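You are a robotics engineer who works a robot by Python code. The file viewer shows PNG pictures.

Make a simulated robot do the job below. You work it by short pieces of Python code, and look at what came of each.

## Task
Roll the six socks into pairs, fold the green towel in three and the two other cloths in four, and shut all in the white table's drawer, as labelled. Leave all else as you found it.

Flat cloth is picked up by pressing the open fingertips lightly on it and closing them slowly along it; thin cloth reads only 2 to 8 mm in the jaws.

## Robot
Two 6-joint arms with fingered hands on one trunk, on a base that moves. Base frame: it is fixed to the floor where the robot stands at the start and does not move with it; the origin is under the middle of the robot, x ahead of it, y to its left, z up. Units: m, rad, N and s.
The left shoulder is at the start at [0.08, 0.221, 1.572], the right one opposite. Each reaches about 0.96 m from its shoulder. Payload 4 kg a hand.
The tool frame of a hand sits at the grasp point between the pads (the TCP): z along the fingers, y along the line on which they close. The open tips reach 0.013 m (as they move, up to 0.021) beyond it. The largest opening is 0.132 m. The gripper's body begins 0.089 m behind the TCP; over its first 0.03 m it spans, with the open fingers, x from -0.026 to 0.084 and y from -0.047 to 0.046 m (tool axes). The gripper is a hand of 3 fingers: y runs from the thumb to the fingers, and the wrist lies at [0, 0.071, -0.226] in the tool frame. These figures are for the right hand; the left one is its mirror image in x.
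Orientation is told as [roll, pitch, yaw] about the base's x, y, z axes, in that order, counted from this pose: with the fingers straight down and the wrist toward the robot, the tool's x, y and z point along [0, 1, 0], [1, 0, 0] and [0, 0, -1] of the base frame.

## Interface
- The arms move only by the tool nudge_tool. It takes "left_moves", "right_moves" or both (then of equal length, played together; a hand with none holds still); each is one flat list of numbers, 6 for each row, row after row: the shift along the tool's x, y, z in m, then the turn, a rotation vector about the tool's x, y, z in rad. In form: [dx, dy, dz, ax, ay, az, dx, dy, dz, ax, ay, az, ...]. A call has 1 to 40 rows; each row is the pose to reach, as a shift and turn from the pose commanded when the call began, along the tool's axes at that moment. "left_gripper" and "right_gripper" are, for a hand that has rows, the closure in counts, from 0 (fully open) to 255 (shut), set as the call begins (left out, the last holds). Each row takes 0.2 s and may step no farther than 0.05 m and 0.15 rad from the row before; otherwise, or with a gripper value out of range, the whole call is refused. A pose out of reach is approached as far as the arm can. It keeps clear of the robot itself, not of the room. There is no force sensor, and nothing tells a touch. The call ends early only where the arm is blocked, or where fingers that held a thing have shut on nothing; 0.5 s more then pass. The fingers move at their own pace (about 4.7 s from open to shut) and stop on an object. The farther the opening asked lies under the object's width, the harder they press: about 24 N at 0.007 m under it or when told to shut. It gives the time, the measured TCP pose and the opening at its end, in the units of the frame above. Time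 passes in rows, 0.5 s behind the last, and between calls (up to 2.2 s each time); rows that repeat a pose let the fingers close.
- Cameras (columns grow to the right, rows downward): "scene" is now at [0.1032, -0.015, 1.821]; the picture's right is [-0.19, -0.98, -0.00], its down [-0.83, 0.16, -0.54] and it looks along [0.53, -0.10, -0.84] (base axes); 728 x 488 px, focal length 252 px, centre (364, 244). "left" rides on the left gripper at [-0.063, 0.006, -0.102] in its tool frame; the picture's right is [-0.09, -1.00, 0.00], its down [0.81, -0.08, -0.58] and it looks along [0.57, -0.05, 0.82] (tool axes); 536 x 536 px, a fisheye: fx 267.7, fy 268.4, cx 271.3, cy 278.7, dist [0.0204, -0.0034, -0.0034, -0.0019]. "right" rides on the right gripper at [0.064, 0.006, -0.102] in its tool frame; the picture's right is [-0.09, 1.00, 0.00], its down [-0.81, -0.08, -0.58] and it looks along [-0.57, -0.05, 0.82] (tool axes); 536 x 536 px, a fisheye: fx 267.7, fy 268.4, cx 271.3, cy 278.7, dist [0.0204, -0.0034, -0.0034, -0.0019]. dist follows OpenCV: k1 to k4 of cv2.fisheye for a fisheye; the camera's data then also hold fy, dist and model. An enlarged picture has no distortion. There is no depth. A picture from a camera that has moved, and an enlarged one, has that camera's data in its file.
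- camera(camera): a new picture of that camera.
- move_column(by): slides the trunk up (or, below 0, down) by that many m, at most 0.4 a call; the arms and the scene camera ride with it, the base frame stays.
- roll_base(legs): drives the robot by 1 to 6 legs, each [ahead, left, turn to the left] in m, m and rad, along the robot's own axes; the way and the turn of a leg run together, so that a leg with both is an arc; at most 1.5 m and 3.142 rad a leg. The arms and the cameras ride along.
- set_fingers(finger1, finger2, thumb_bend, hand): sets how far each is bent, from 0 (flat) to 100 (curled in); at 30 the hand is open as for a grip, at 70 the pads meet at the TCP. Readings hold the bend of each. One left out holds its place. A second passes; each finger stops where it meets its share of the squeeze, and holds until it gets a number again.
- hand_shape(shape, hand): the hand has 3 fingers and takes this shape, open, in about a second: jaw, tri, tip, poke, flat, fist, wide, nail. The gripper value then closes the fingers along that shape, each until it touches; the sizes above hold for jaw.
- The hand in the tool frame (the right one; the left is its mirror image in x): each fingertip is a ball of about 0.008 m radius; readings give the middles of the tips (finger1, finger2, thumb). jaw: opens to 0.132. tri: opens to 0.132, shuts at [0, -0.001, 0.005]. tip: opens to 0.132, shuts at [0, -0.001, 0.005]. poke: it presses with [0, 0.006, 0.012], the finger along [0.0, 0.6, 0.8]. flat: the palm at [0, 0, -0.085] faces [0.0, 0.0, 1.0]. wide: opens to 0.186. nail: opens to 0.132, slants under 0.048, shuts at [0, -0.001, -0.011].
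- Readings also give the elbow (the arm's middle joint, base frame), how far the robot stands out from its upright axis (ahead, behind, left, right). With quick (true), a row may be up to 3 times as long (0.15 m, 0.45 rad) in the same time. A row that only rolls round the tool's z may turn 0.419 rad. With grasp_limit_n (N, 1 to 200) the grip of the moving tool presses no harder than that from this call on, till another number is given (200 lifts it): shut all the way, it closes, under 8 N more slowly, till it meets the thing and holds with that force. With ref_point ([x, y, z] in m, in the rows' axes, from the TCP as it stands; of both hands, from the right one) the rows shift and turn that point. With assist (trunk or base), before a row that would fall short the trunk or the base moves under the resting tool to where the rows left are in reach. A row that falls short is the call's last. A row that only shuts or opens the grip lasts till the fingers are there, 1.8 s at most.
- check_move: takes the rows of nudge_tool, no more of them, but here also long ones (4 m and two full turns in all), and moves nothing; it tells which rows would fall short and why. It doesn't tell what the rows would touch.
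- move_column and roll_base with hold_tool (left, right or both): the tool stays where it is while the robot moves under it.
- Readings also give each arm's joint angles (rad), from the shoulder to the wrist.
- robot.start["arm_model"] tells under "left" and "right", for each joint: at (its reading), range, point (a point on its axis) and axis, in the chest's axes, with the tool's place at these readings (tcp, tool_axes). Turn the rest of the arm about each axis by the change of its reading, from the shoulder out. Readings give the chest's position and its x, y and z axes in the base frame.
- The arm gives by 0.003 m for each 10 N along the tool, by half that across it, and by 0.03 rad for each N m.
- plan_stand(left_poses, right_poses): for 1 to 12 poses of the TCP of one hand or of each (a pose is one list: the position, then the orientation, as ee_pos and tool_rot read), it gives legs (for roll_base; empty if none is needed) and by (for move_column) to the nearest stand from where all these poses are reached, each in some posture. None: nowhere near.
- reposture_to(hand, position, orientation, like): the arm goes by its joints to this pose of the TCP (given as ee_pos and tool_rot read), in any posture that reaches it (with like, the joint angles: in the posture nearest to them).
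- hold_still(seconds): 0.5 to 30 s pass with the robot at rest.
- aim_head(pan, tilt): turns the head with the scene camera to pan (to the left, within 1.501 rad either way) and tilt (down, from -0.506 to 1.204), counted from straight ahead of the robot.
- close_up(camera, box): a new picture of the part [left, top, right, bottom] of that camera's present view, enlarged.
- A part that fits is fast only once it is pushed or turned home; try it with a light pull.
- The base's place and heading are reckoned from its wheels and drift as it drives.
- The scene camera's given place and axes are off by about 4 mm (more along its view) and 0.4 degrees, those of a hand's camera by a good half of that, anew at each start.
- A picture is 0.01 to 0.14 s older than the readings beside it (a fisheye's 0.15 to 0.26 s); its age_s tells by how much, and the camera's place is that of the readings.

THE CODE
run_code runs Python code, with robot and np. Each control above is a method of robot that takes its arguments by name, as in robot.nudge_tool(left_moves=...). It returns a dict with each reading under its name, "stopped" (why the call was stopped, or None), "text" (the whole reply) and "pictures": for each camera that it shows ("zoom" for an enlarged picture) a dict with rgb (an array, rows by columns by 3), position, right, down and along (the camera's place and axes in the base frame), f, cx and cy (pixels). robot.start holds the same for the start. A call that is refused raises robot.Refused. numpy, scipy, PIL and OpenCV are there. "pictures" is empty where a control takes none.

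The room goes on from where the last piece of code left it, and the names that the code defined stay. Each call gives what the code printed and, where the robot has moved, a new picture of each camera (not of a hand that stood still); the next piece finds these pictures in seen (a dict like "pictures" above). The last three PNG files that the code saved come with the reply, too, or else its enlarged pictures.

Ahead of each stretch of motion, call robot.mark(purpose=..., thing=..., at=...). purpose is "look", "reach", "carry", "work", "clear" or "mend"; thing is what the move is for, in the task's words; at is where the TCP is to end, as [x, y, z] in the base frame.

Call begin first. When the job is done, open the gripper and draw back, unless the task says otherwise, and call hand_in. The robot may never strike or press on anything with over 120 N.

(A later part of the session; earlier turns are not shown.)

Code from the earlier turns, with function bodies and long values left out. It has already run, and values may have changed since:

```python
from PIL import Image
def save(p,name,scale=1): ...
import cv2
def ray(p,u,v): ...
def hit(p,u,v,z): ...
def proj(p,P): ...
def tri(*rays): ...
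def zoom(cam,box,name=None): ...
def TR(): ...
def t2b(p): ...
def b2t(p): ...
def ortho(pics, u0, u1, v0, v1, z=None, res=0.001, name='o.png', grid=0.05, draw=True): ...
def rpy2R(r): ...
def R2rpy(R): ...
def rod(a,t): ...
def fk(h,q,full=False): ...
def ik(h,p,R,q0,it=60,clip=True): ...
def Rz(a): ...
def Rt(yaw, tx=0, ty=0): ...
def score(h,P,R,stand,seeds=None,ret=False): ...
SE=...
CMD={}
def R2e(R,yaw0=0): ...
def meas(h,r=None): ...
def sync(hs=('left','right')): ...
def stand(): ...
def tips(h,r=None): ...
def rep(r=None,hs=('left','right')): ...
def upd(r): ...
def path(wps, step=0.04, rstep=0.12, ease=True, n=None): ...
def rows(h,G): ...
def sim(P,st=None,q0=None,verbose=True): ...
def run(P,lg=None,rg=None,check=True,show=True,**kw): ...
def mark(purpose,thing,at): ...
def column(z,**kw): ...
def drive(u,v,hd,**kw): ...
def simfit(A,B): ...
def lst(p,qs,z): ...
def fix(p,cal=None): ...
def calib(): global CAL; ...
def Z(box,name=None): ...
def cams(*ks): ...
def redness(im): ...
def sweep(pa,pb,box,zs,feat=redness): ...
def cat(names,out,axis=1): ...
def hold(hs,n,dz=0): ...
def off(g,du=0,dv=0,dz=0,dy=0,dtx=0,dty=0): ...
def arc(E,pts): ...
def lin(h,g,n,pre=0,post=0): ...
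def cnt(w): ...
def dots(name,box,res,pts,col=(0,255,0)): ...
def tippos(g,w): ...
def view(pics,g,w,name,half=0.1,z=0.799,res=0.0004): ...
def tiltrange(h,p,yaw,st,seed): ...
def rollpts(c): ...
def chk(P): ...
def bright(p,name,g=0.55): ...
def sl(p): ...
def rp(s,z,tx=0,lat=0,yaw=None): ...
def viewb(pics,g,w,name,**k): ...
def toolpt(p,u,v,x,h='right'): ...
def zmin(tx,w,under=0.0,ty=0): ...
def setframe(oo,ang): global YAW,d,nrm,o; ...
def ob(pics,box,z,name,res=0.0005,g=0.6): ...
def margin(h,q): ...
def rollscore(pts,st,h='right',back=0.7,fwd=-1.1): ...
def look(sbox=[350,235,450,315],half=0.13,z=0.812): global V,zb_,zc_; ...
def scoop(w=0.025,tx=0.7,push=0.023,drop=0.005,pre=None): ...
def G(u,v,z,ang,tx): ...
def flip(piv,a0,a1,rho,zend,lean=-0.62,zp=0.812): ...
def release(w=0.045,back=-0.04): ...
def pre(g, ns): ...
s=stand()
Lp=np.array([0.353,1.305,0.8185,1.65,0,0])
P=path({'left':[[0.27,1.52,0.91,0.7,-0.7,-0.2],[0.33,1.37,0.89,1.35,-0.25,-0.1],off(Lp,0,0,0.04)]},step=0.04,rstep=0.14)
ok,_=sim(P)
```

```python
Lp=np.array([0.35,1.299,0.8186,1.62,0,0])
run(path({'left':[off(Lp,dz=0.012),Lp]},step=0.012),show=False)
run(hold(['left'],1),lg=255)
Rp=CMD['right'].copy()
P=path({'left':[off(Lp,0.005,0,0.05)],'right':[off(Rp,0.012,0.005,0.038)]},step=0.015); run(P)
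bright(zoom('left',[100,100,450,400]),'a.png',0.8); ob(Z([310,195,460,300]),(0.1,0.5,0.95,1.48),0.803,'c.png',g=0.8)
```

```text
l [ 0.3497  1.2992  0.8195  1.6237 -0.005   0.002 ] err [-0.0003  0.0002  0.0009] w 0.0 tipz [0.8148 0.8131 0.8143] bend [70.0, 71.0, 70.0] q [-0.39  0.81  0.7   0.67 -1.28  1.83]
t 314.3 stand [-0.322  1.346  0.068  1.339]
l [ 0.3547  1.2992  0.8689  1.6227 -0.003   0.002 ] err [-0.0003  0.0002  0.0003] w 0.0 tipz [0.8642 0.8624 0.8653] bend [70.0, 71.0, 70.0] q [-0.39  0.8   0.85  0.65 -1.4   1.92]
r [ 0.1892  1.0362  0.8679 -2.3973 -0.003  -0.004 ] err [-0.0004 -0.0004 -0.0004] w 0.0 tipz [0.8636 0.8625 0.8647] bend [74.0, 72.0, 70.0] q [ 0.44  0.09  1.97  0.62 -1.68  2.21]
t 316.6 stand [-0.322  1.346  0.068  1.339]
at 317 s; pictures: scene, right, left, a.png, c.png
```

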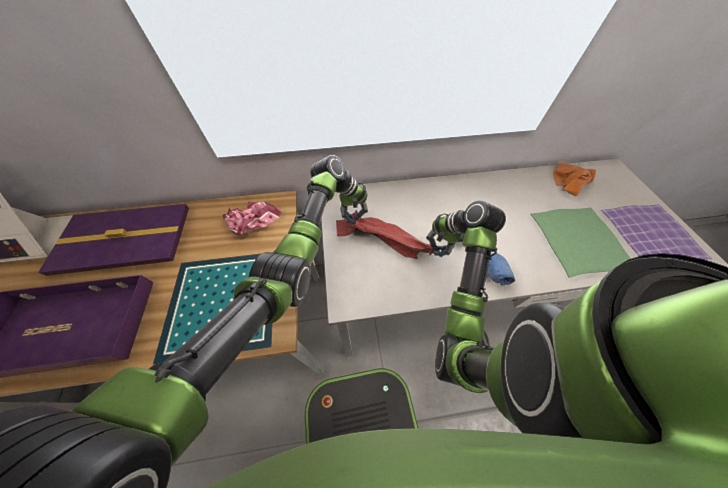

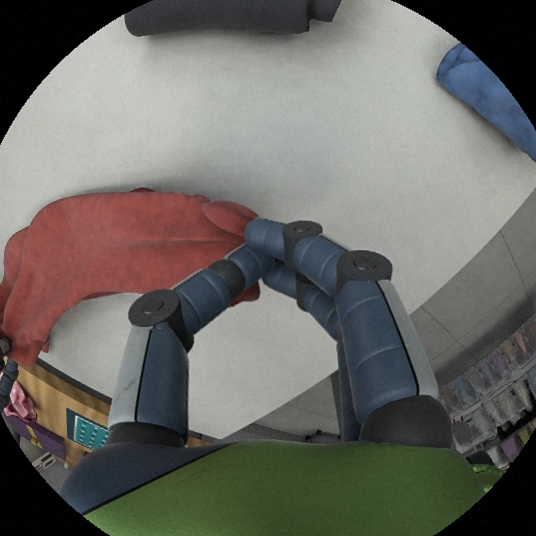

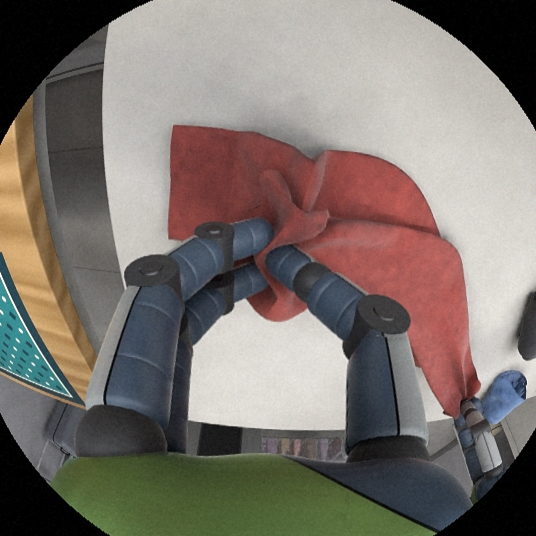

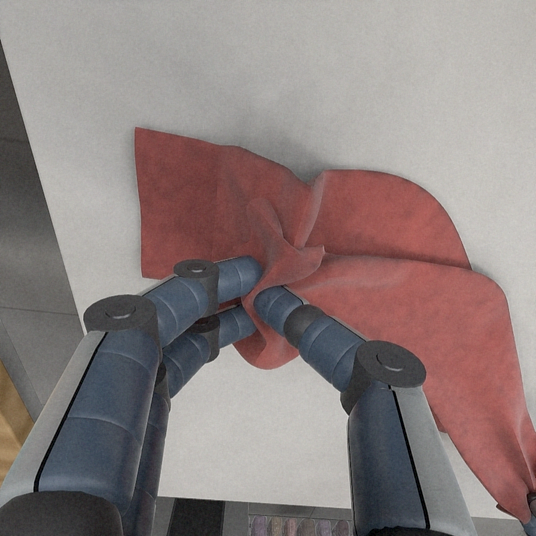

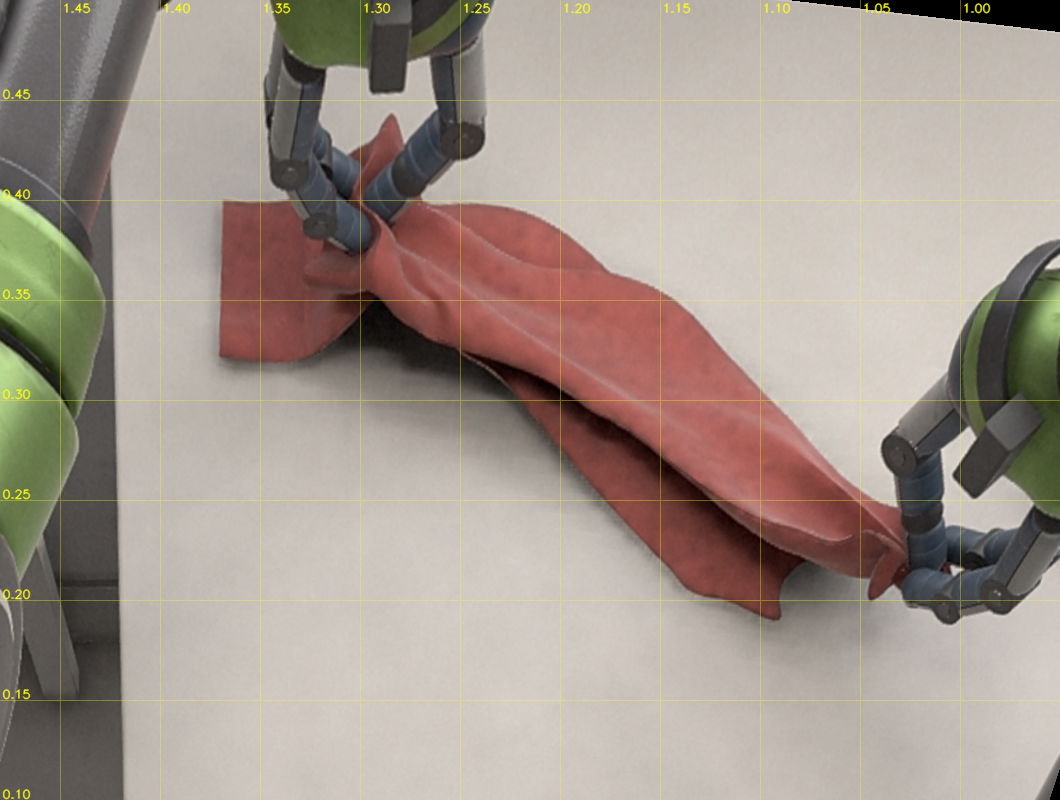

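```python
run(path({'left':[off(Lp,0,0.004,0.004)],'right':[off(Rp,0.012,0.005,0.02)]},step=0.015),show=False)
run(hold(['left'],1),lg=cnt(0.035),show=False)
run(path({'left':[off(Lp,0,0.004,0.025)]},step=0.012))
bright(zoom('left',[130,110,420,400]),'a.png',0.8); bright(Z([320,190,400,255]),'b.png',0.8)
```

```text
l [ 0.3504  1.3035  0.8433  1.6227 -0.003   0.002 ] err [ 0.0004  0.0005 -0.0003] w 0.0334 tipz [0.8383 0.8382 0.8388] bend [60.0, 60.0, 60.0] q [-0.39  0.78  0.81  0.66 -1.35  1.88]
t 320.8 stand [-0.322  1.346  0.068  1.339]
at 321 s; pictures: scene, right, left, a.png, b.png
```

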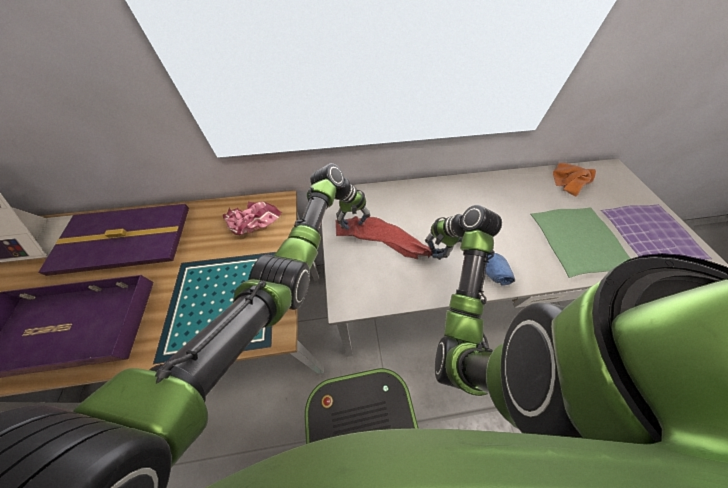

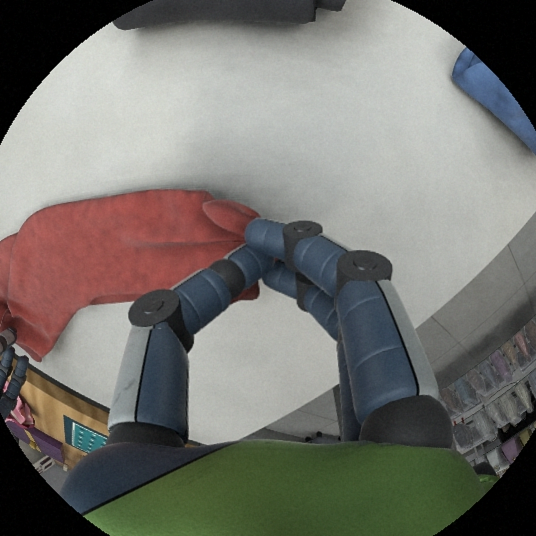

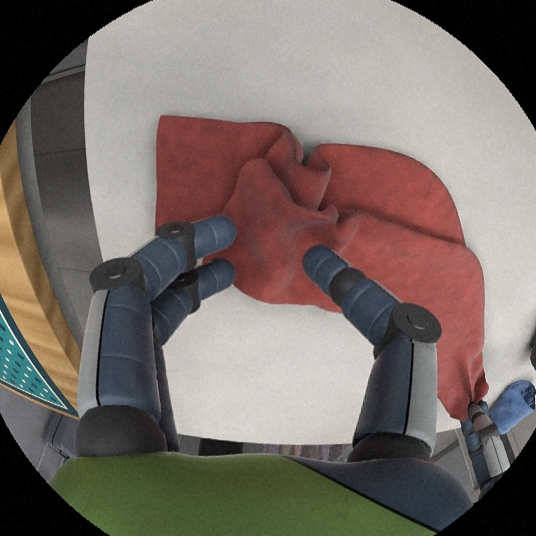

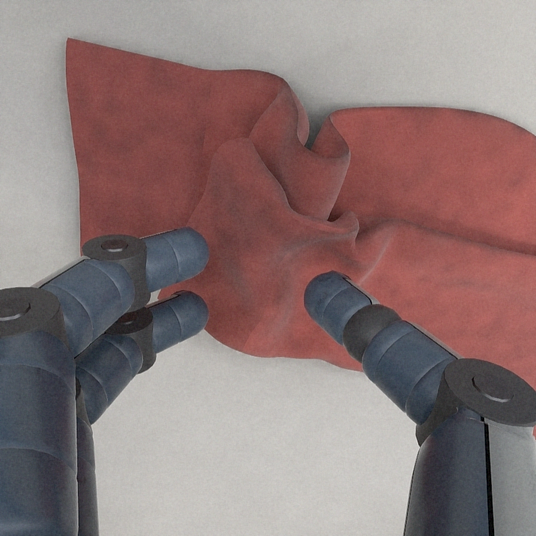

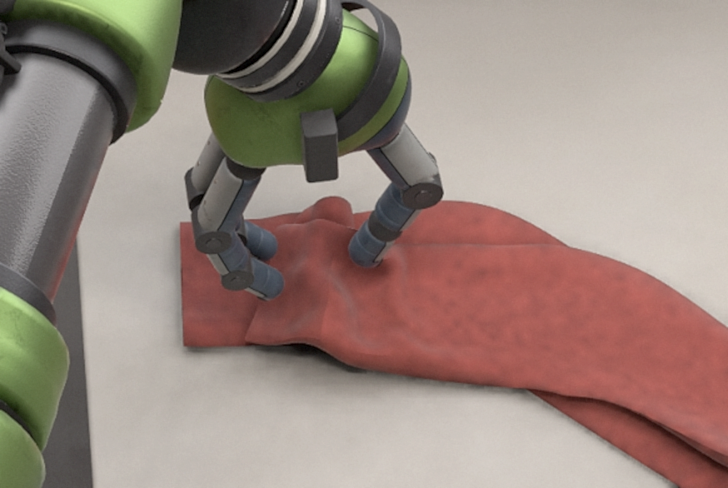

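```python
zl=zoom('left',[130,110,420,400]); zs=Z([320,190,400,255])
def stereo(pa,pb,box,zs_,res=0.0005,win=15):
    best=None
    def f(p,z):
        a=ortho(p,*box,z=z,res=res,name=None,draw=False).astype(np.float32); a=np.log(a[...,0]+10); return a-cv2.GaussianBlur(a,(0,0),8)
    S_=[]
    for z in zs_:
        a=cv2.GaussianBlur(f(pa,z),(0,0),1.5);b=cv2.GaussianBlur(f(pb,z),(0,0),1.5); g=lambda x:cv2.GaussianBlur(x,(0,0),win)
        S_.append(g(a*b)/np.sqrt(g(a*a)*g(b*b)+1e-9))
    S_=np.array(S_); return zs_[S_.argmax(0)],S_.max(0)
for nme,a,b in[('lower far corner',(67,38),(181,223)),('top far corner',(247,137),(281,227)),('ruck top',(285,80),(335,198))]:
    X,e=tri(ray(zl,*a),ray(zs,*b)); print(nme,b2t(X),np.round(e,4))
for z in(0.81,0.82,0.83): print(z,b2t(hit(zl,247,137,z)),b2t(hit(zl,205,190,z)),b2t(hit(zl,265,355,z)),'scene',b2t(hit(zs,247,342,z)),b2t(hit(zs,315,345,z)),b2t(hit(zs,325,280,z)))
```

```text
lower far corner [0.4073 1.3715 0.7969] [0.0015 0.0015]
top far corner [0.3897 1.316  0.8067] [0.0024 0.0024]
ruck top [0.407  1.2962 0.8045] [0.0078 0.0078]
0.81 [0.3902 1.3136 0.81  ] [0.3713 1.326  0.81  ] [0.3001 1.2938 0.81  ] scene [0.3174 1.3416 0.81  ] [0.3116 1.3083 0.81  ] [0.3508 1.2993 0.81  ]
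0.82 [0.3919 1.3135 0.82  ] [0.3744 1.325  0.82  ] [0.3085 1.2951 0.82  ] scene [0.3105 1.3416 0.82  ] [0.3048 1.3087 0.82  ] [0.3434 1.2998 0.82  ]
0.83 [0.3935 1.3135 0.83  ] [0.3774 1.324  0.83  ] [0.3168 1.2965 0.83  ] scene [0.3036 1.3415 0.83  ] [0.2979 1.3091 0.83  ] [0.3361 1.3003 0.83  ]
at 321 s; pictures: 459_zoom.png, 460_zoom.png
```

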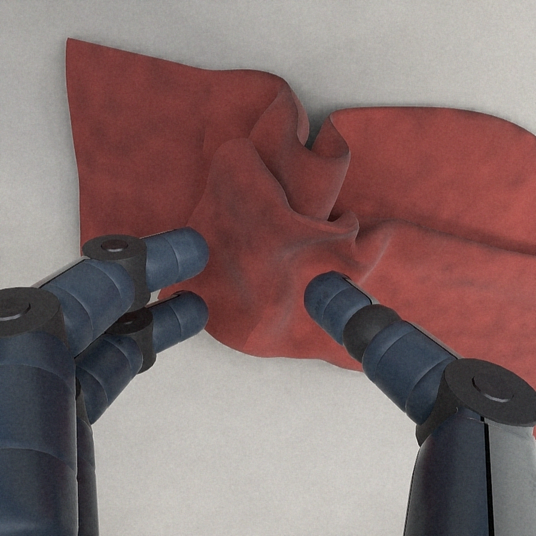

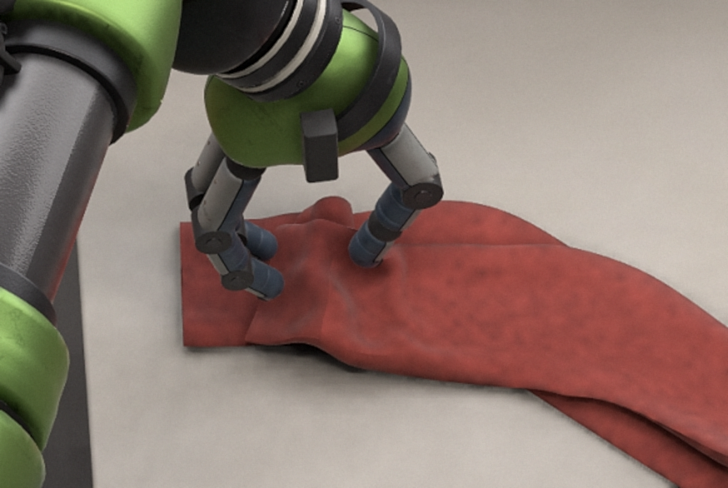

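```python
Lp=np.array([0.314,1.306,0.8195,1.6,0,0])
run(path({'left':[off(Lp,0.005,0,0.025),Lp]},step=0.012),show=False)
run(hold(['left'],1),lg=255)
bright(zoom('left',[130,110,420,400]),'a.png',0.8)
run(path({'left':[off(Lp,0.005,0.004,0.045)]},step=0.015))
bright(zoom('left',[100,100,450,400]),'b.png',0.8); ob(Z([310,195,460,300]),(0.1,0.5,0.95,1.48),0.803,'c.png',g=0.8)
```

```text
l [ 0.3137  1.3061  0.8198  1.5977 -0.005   0.    ] err [-0.0003  0.0001  0.0003] w 0.0 tipz [0.8138 0.8152 0.8149] bend [69.0, 73.0, 70.0] q [-0.4   0.65  0.98  0.65 -1.39  1.89]
t 324.8 stand [-0.322  1.346  0.068  1.339]
l [ 0.3189  1.3101  0.8643  1.5977 -0.005   0.    ] err [-0.0001  0.0001 -0.0002] w 0.0 tipz [0.8583 0.8597 0.8594] bend [69.0, 73.0, 70.0] q [-0.39  0.66  1.09  0.65 -1.49  1.96]
t 326.2 stand [-0.322  1.346  0.068  1.339]
at 326 s; pictures: scene, left, a.png, b.png, c.png
```

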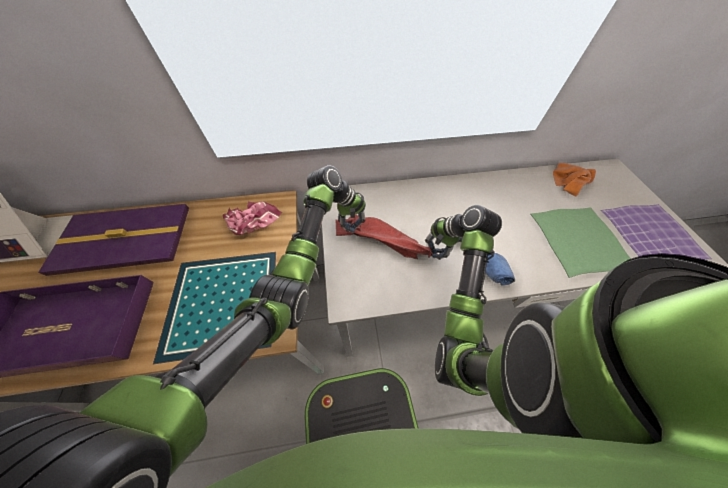

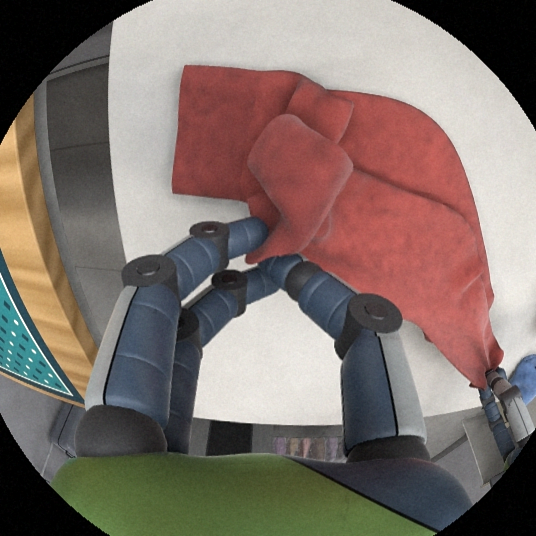

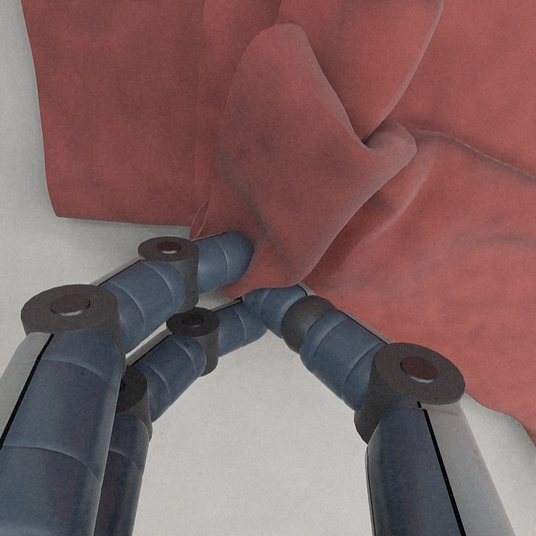

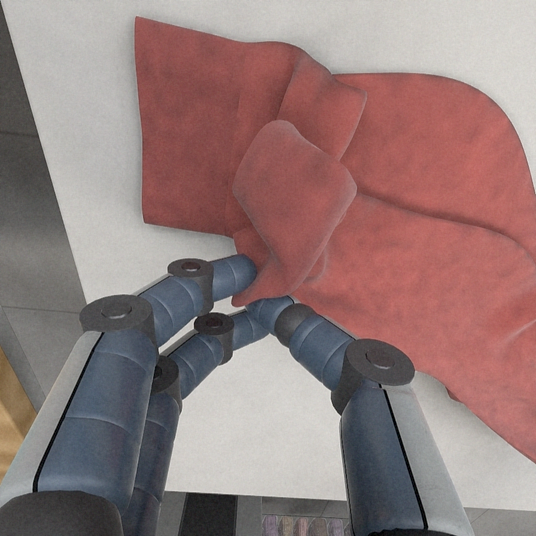

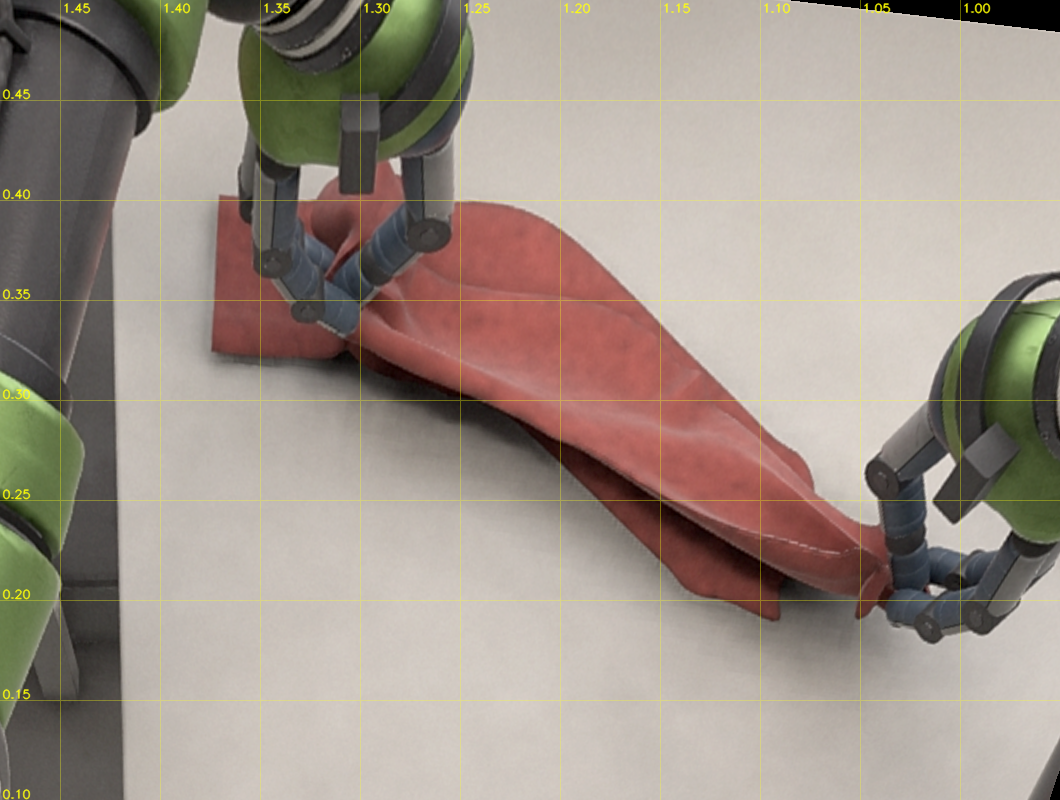

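```python
RY=CMD['right'][3]
P=path({'left':[[0.345,1.335,0.855,1.6,0,0],[0.355,1.348,0.8155,1.6,0,0]],'right':[[0.235,1.06,0.865,RY,0,0],[0.25,1.075,0.87,RY,0,0]]},step=0.014); ok,_=sim(P); run(P)
P=path({'left':[[0.353,1.393,0.8155,1.6,0,0]],'right':[[0.255,1.118,0.87,RY,0,0]]},step=0.01); run(P)
P=path({'left':[[0.36,1.385,0.86,1.6,0,0],[0.385,1.36,0.905,1.65,0,0]],'right':[[0.27,1.11,0.885,RY,0,0],[0.305,1.078,0.905,RY,0,0]]},step=0.016); sim(P); run(P)
V=cams(); ob(V['left'],(0.1,0.5,0.95,1.48),0.803,'b.png',g=0.8); ob(Z([310,195,460,300]),(0.1,0.5,0.95,1.48),0.803,'c.png',g=0.8)
```

```text
sim left rows 8 margin,row,joint (np.float64(0.53), 0, 4) max dq 0.07 lowest elbow/wrist 1.043  [] end [-0.32  0.78  0.73  0.69 -1.34  1.75]
 sim right rows 8 margin,row,joint (np.float64(0.37), 0, 4) max dq 0.03 lowest elbow/wrist 0.970  [] end [ 0.31  0.21  1.81  0.57 -1.59  2.29]
l [ 0.3549  1.3474  0.8176  1.5977 -0.003   0.    ] err [-0.0001 -0.0006  0.0021] w 0.0 tipz [0.8116 0.813  0.8138] bend [69.0, 73.0, 70.0] q [-0.32  0.77  0.76  0.68 -1.36  1.76]
r [ 0.2499  1.0743  0.8702 -2.4063  0.002   0.002 ] err [-0.0001 -0.0007  0.0002] w 0.0 tipz [0.866  0.8647 0.867 ] bend [74.0, 72.0, 70.0] q [ 0.31  0.2   1.83  0.56 -1.59  2.3 ]
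t 328.2 stand [-0.322  1.346  0.068  1.339]
l [ 0.3537  1.3929  0.8177  1.5977  0.     -0.002 ] err [ 0.0007 -0.0001  0.0022] w 0.0 tipz [0.8117 0.8131 0.8139] bend [69.0, 73.0, 70.0] q [-0.25  0.71  0.86  0.69 -1.44  1.73]
r [ 0.255   1.1181  0.8705 -2.4043  0.002   0.002 ] err [-0.      0.0001  0.0005] w 0.0 tipz [0.8663 0.865  0.8673] bend [74.0, 72.0, 70.0] q [ 0.21  0.19  1.84  0.52 -1.54  2.38]
t 329.9 stand [-0.322  1.346  0.068  1.339]
 sim left rows 8 margin,row,joint (np.float64(0.49), 4, 4) max dq 0.04 lowest elbow/wrist 1.052  [] end [-0.29  0.86  0.84  0.66 -1.48  1.89]
 sim right rows 8 margin,row,joint (np.float64(0.41), 7, 4) max dq 0.04 lowest elbow/wrist 0.981  [] end [ 0.28  0.38  1.68  0.55 -1.6   2.33]
l [0.3852 1.3605 0.9054 1.6507 0.003  0.003 ] err [0.0002 0.0005 0.0004] w 0.0 tipz [0.8993 0.9008 0.9016] bend [69.0, 73.0, 70.0] q [-0.29  0.85  0.87  0.67 -1.5   1.9 ]
r [ 0.3048  1.0779  0.9051 -2.4043  0.002   0.002 ] err [-0.0002 -0.0001  0.0001] w 0.0 tipz [0.9009 0.8996 0.9019] bend [74.0, 72.0, 70.0] q [ 0.28  0.36  1.7   0.55 -1.6   2.34]
t 332.0 stand [-0.322  1.346  0.068  1.339]
at 332 s; pictures: scene, right, left, b.png, c.png
```

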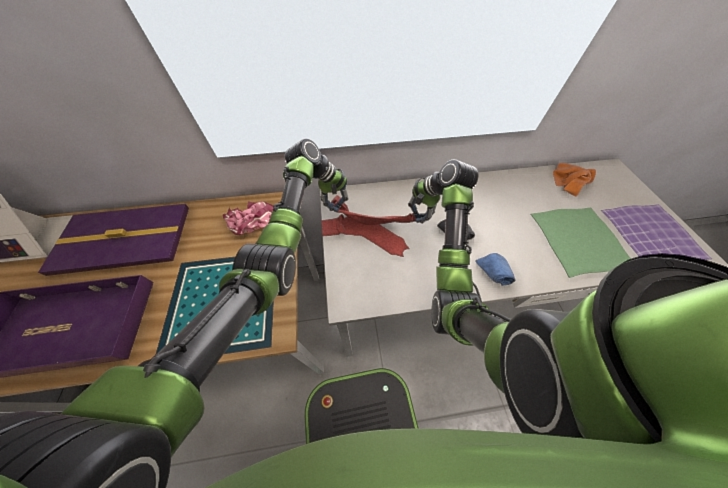

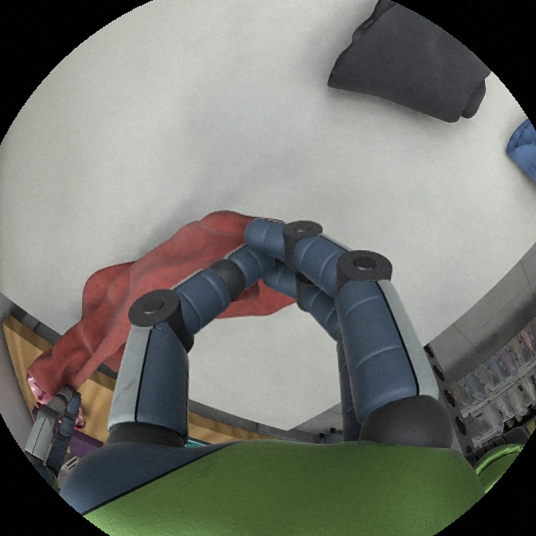

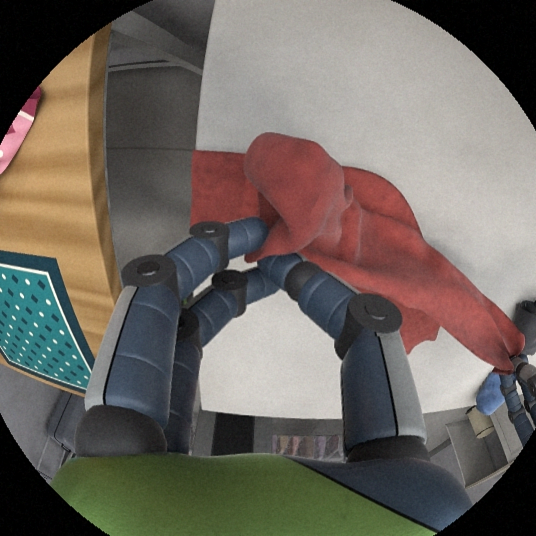

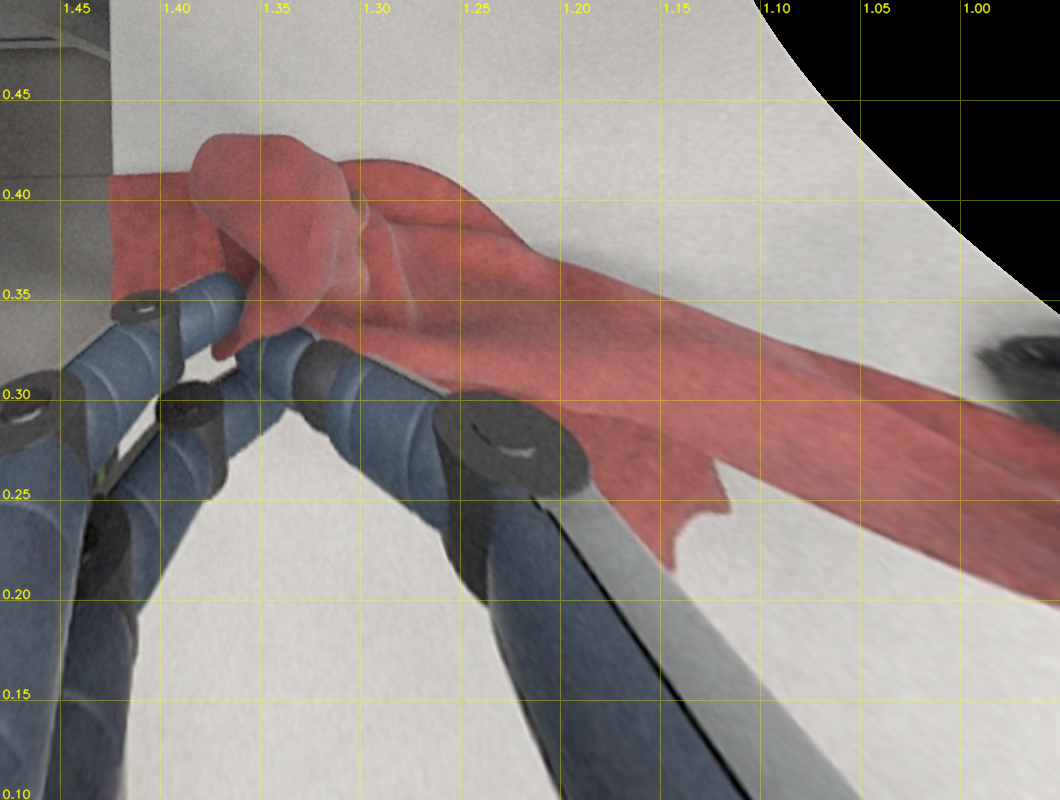

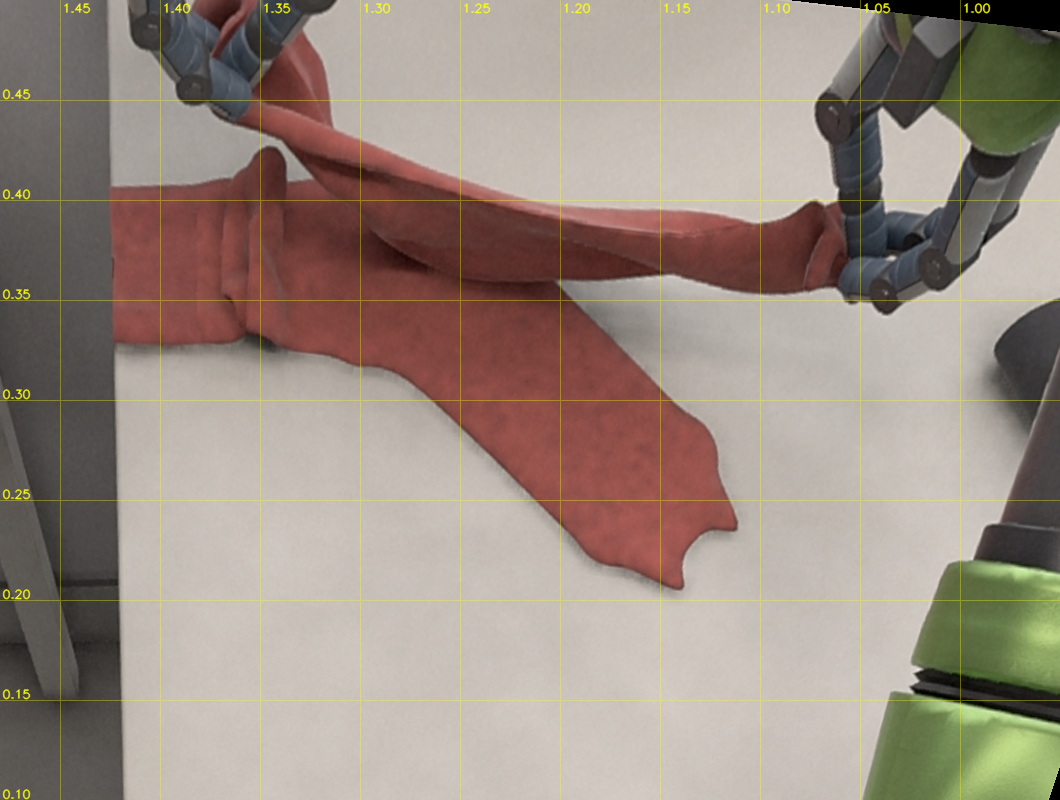

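```python
rep()
import inspect
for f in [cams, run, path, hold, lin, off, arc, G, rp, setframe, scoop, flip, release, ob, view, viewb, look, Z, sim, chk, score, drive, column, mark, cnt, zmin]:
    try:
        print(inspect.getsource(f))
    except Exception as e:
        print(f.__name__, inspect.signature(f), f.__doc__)
```

```text
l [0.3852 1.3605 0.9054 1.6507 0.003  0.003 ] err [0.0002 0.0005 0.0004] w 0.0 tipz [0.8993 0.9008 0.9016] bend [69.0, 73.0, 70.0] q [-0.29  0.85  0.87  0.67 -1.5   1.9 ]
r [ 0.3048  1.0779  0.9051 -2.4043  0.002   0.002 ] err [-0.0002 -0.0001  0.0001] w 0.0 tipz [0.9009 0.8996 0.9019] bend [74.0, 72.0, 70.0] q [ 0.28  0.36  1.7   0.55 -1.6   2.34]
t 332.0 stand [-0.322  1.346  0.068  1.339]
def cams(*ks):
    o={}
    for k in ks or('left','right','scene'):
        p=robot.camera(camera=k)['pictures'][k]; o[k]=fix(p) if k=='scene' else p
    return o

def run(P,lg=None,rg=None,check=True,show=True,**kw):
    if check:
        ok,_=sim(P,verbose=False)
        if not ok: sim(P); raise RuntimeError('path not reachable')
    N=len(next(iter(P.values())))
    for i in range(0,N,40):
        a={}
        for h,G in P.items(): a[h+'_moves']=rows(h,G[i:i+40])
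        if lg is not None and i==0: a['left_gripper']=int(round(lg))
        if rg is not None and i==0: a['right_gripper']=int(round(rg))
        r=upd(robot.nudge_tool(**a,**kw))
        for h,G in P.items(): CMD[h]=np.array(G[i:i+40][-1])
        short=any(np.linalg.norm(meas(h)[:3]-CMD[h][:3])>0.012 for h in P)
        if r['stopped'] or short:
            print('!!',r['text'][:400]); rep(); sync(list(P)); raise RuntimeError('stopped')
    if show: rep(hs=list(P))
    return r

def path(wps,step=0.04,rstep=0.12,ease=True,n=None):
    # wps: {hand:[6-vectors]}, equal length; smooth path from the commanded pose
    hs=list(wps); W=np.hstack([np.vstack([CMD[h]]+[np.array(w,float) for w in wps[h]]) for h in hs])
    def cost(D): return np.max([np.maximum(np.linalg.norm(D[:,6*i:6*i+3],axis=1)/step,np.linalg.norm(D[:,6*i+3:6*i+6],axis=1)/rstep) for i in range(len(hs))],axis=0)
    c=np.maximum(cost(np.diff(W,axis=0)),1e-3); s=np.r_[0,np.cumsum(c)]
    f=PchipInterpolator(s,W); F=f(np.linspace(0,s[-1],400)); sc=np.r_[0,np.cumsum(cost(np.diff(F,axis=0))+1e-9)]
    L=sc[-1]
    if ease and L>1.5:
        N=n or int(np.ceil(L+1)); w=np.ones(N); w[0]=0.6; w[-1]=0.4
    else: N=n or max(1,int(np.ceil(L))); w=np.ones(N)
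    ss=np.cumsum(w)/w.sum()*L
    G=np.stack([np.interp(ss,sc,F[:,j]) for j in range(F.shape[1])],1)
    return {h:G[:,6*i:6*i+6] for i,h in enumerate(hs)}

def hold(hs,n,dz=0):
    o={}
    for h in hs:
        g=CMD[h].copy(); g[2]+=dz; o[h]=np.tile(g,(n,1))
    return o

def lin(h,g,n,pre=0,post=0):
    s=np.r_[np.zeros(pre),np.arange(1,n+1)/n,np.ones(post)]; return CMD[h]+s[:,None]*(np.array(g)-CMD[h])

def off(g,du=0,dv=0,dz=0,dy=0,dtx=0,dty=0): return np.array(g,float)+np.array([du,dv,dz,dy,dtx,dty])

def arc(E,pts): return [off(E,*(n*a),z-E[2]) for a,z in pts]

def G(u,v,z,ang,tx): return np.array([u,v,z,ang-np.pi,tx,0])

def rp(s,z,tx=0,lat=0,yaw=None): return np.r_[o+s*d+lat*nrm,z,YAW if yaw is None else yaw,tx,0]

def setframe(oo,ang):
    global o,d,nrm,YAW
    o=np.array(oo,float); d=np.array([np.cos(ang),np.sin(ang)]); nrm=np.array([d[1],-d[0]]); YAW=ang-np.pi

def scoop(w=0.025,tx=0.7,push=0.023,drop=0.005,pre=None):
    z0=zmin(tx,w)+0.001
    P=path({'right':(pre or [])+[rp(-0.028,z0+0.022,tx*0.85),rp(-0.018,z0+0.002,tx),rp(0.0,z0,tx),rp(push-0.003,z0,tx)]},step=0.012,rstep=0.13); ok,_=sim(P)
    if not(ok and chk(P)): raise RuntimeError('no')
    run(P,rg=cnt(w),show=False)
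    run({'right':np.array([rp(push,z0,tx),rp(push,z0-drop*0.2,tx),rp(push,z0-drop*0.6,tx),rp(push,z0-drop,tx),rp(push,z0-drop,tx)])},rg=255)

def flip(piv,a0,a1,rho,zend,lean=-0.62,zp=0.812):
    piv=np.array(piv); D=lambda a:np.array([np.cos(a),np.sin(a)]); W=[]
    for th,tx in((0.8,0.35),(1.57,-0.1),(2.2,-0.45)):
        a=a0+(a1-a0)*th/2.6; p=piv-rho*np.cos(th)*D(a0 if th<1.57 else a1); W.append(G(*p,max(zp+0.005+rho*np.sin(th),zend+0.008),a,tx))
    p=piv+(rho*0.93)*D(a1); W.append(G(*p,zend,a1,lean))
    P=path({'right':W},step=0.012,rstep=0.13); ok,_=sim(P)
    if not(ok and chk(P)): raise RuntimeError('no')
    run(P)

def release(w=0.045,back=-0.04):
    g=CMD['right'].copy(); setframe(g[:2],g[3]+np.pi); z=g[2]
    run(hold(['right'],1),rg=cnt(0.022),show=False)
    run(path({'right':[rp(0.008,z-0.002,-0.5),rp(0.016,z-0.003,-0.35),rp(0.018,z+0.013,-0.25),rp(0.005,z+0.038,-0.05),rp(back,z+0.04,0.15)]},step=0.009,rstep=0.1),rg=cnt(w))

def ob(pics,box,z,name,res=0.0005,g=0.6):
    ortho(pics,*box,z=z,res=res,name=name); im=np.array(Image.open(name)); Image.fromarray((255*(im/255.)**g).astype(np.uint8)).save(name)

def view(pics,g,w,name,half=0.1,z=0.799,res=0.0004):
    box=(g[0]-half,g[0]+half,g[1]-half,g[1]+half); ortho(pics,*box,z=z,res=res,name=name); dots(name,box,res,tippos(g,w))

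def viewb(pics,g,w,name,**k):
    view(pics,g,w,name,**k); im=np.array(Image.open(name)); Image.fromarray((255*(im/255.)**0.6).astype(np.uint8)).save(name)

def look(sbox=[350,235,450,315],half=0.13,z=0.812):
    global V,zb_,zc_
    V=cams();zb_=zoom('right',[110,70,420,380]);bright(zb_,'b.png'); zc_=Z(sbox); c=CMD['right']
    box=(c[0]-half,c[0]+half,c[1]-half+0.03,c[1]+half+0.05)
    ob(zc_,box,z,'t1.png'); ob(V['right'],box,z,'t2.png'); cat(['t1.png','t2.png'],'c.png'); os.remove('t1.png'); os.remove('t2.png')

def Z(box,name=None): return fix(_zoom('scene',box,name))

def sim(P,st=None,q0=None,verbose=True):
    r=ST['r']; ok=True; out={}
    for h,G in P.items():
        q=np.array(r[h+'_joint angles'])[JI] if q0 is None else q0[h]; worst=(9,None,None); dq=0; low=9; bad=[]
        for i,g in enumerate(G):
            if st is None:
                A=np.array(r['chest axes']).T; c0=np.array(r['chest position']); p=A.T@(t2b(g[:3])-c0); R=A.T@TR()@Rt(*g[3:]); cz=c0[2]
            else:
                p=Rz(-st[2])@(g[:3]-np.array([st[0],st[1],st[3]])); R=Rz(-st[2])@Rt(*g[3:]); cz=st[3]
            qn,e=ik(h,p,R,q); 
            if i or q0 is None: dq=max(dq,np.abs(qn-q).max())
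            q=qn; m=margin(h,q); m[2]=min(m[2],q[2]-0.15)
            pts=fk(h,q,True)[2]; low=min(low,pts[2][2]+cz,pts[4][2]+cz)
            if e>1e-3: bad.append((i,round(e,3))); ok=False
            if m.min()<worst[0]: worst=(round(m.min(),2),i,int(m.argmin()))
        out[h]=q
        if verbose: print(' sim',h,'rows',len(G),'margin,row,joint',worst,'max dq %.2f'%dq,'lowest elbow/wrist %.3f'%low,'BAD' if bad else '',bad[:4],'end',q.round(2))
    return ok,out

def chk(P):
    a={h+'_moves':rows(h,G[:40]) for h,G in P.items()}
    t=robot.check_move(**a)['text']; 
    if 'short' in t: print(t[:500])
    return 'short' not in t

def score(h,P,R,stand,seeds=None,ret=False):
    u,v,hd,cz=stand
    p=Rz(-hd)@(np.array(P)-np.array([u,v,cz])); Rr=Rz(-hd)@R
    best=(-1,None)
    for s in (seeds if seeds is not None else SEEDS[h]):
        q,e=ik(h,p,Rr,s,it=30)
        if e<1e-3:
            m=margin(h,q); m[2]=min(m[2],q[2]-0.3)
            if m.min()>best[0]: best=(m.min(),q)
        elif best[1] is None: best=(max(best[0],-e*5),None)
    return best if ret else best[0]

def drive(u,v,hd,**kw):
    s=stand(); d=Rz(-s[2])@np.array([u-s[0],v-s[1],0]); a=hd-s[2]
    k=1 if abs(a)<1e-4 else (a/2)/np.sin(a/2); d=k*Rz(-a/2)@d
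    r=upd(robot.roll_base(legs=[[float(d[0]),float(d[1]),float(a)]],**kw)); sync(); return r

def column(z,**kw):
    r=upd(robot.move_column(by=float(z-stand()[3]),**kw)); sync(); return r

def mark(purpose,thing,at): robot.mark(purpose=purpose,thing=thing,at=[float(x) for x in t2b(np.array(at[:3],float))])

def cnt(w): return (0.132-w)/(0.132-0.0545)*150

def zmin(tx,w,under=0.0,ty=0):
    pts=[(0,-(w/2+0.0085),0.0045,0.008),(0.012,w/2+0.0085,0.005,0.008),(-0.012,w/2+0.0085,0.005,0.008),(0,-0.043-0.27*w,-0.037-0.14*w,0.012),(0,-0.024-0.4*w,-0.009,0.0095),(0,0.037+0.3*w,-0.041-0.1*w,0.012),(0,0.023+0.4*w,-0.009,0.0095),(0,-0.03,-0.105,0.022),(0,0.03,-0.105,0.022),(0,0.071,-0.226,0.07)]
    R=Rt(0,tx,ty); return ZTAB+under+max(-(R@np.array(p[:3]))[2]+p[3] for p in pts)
at 332 s; pictures: none, as the robot has not moved
```

```python
V=cams()
bright(V['scene'],'s.png',0.8)
zc_=Z([230,170,430,330])
ob(zc_,(0.0,0.55,0.95,1.5),0.803,'o.png',0.0007,0.7)
bright(V['left'],'l.png',0.7);bright(V['right'],'r.png',0.7); cat(['l.png','r.png'],'h.png')
im=Image.open('s.png'); im.resize((1456,976)).save('s.png'); Image.open('o.png').save('o.png'); Image.open('h.png').save('h.png')
```

```text
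at 332 s; pictures: s.png, o.png, h.png
```

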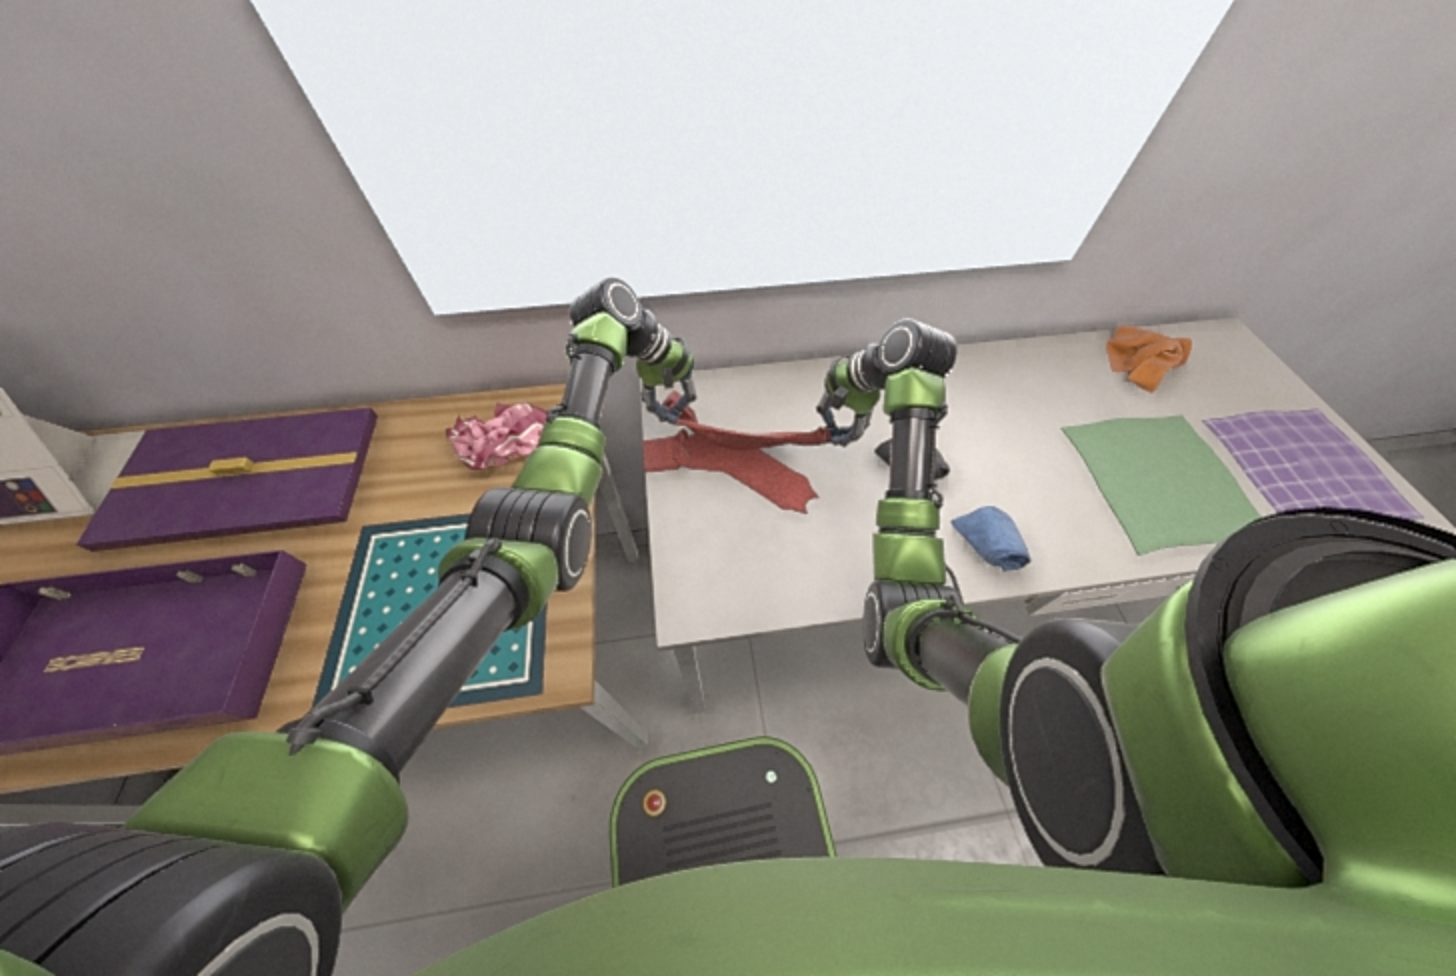

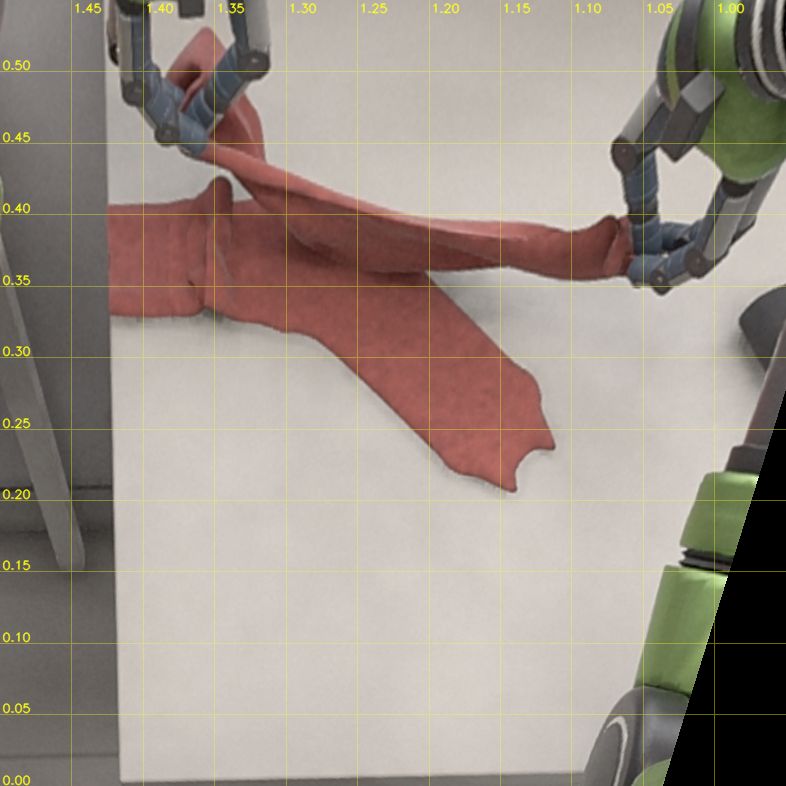

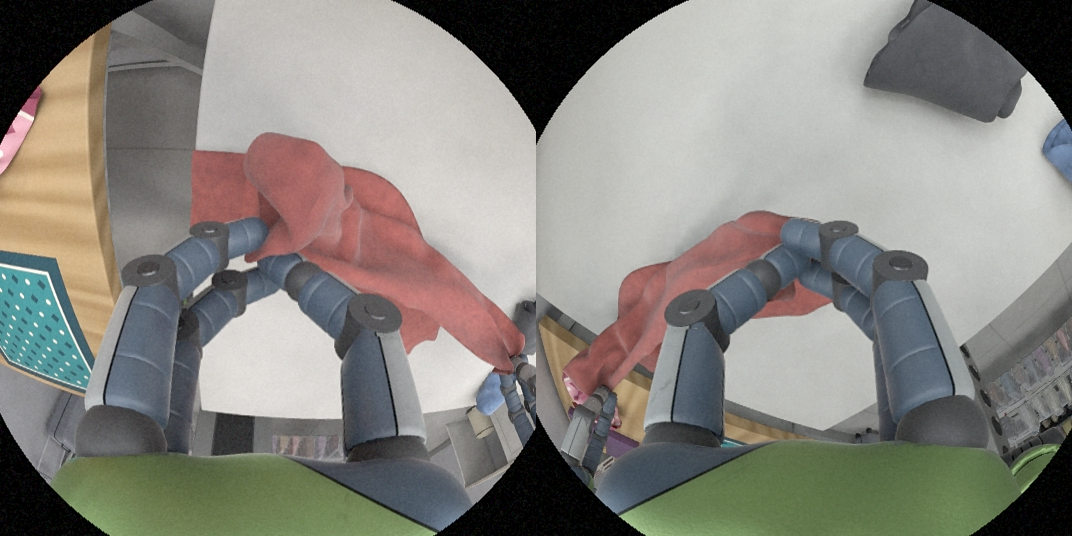

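```python
sync()
L1=np.array([0.373,1.396,0.8152,1.65,0,0]); R1=np.array([0.288,1.182,0.8150,-2.404,0,0])
P=path({'left':[off(L1,0.003,-0.004,0.035),off(L1,dz=0.008),L1],'right':[off(R1,0.003,-0.02,0.045),off(R1,dz=0.010),R1]},step=0.02)
ok,_=sim(P); print(ok,chk(P))
mark('mend','lower red sock: pull its ruck out',R1)
run(P)
R2=off(R1,-0.002,-0.062)
run({'right':lin('right',R2,8)})
rep()
zc_=Z([260,170,460,330])
ob(zc_,(0.05,0.55,0.98,1.48),0.803,'o.png',0.0006,0.7)
```

```text
sim left rows 9 margin,row,joint (np.float64(0.52), 0, 4) max dq 0.05 lowest elbow/wrist 1.043  [] end [-0.24  0.8   0.69  0.69 -1.35  1.71]
 sim right rows 9 margin,row,joint (np.float64(0.42), 0, 4) max dq 0.05 lowest elbow/wrist 0.984  [] end [ 0.07  0.24  1.61  0.46 -1.32  2.41]
True True
l [ 0.3731  1.3964  0.8177  1.6497 -0.004  -0.009 ] err [0.0001 0.0004 0.0025] w 0.0 tipz [0.8118 0.813  0.8139] bend [69.0, 73.0, 70.0] q [-0.24  0.79  0.73  0.68 -1.36  1.72]
r [ 0.288   1.182   0.8196 -2.4063  0.005   0.007 ] err [-0.      0.      0.0046] w 0.0 tipz [0.8161 0.814  0.8164] bend [74.0, 72.0, 71.0] q [ 0.06  0.23  1.63  0.46 -1.32  2.42]
t 334.4 stand [-0.322  1.346  0.068  1.34 ]
r [ 0.2863  1.1219  0.8169 -2.4043  0.005   0.002 ] err [0.0003 0.0019 0.0019] w 0.0 tipz [0.8133 0.8114 0.8137] bend [74.0, 72.0, 71.0] q [ 0.2   0.24  1.62  0.52 -1.38  2.3 ]
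t 336.6 stand [-0.322  1.346  0.068  1.339]
l [ 0.3737  1.3962  0.8175  1.6497 -0.004  -0.007 ] err [0.0007 0.0002 0.0023] w 0.0 tipz [0.8116 0.8128 0.8137] bend [69.0, 73.0, 70.0] q [-0.24  0.79  0.73  0.68 -1.36  1.73]
r [ 0.2863  1.1219  0.8169 -2.4043  0.005   0.002 ] err [0.0003 0.0019 0.0019] w 0.0 tipz [0.8133 0.8114 0.8137] bend [74.0, 72.0, 71.0] q [ 0.2   0.24  1.62  0.52 -1.38  2.3 ]
t 336.6 stand [-0.322  1.346  0.068  1.339]
at 337 s; pictures: scene, right, left, o.png
```

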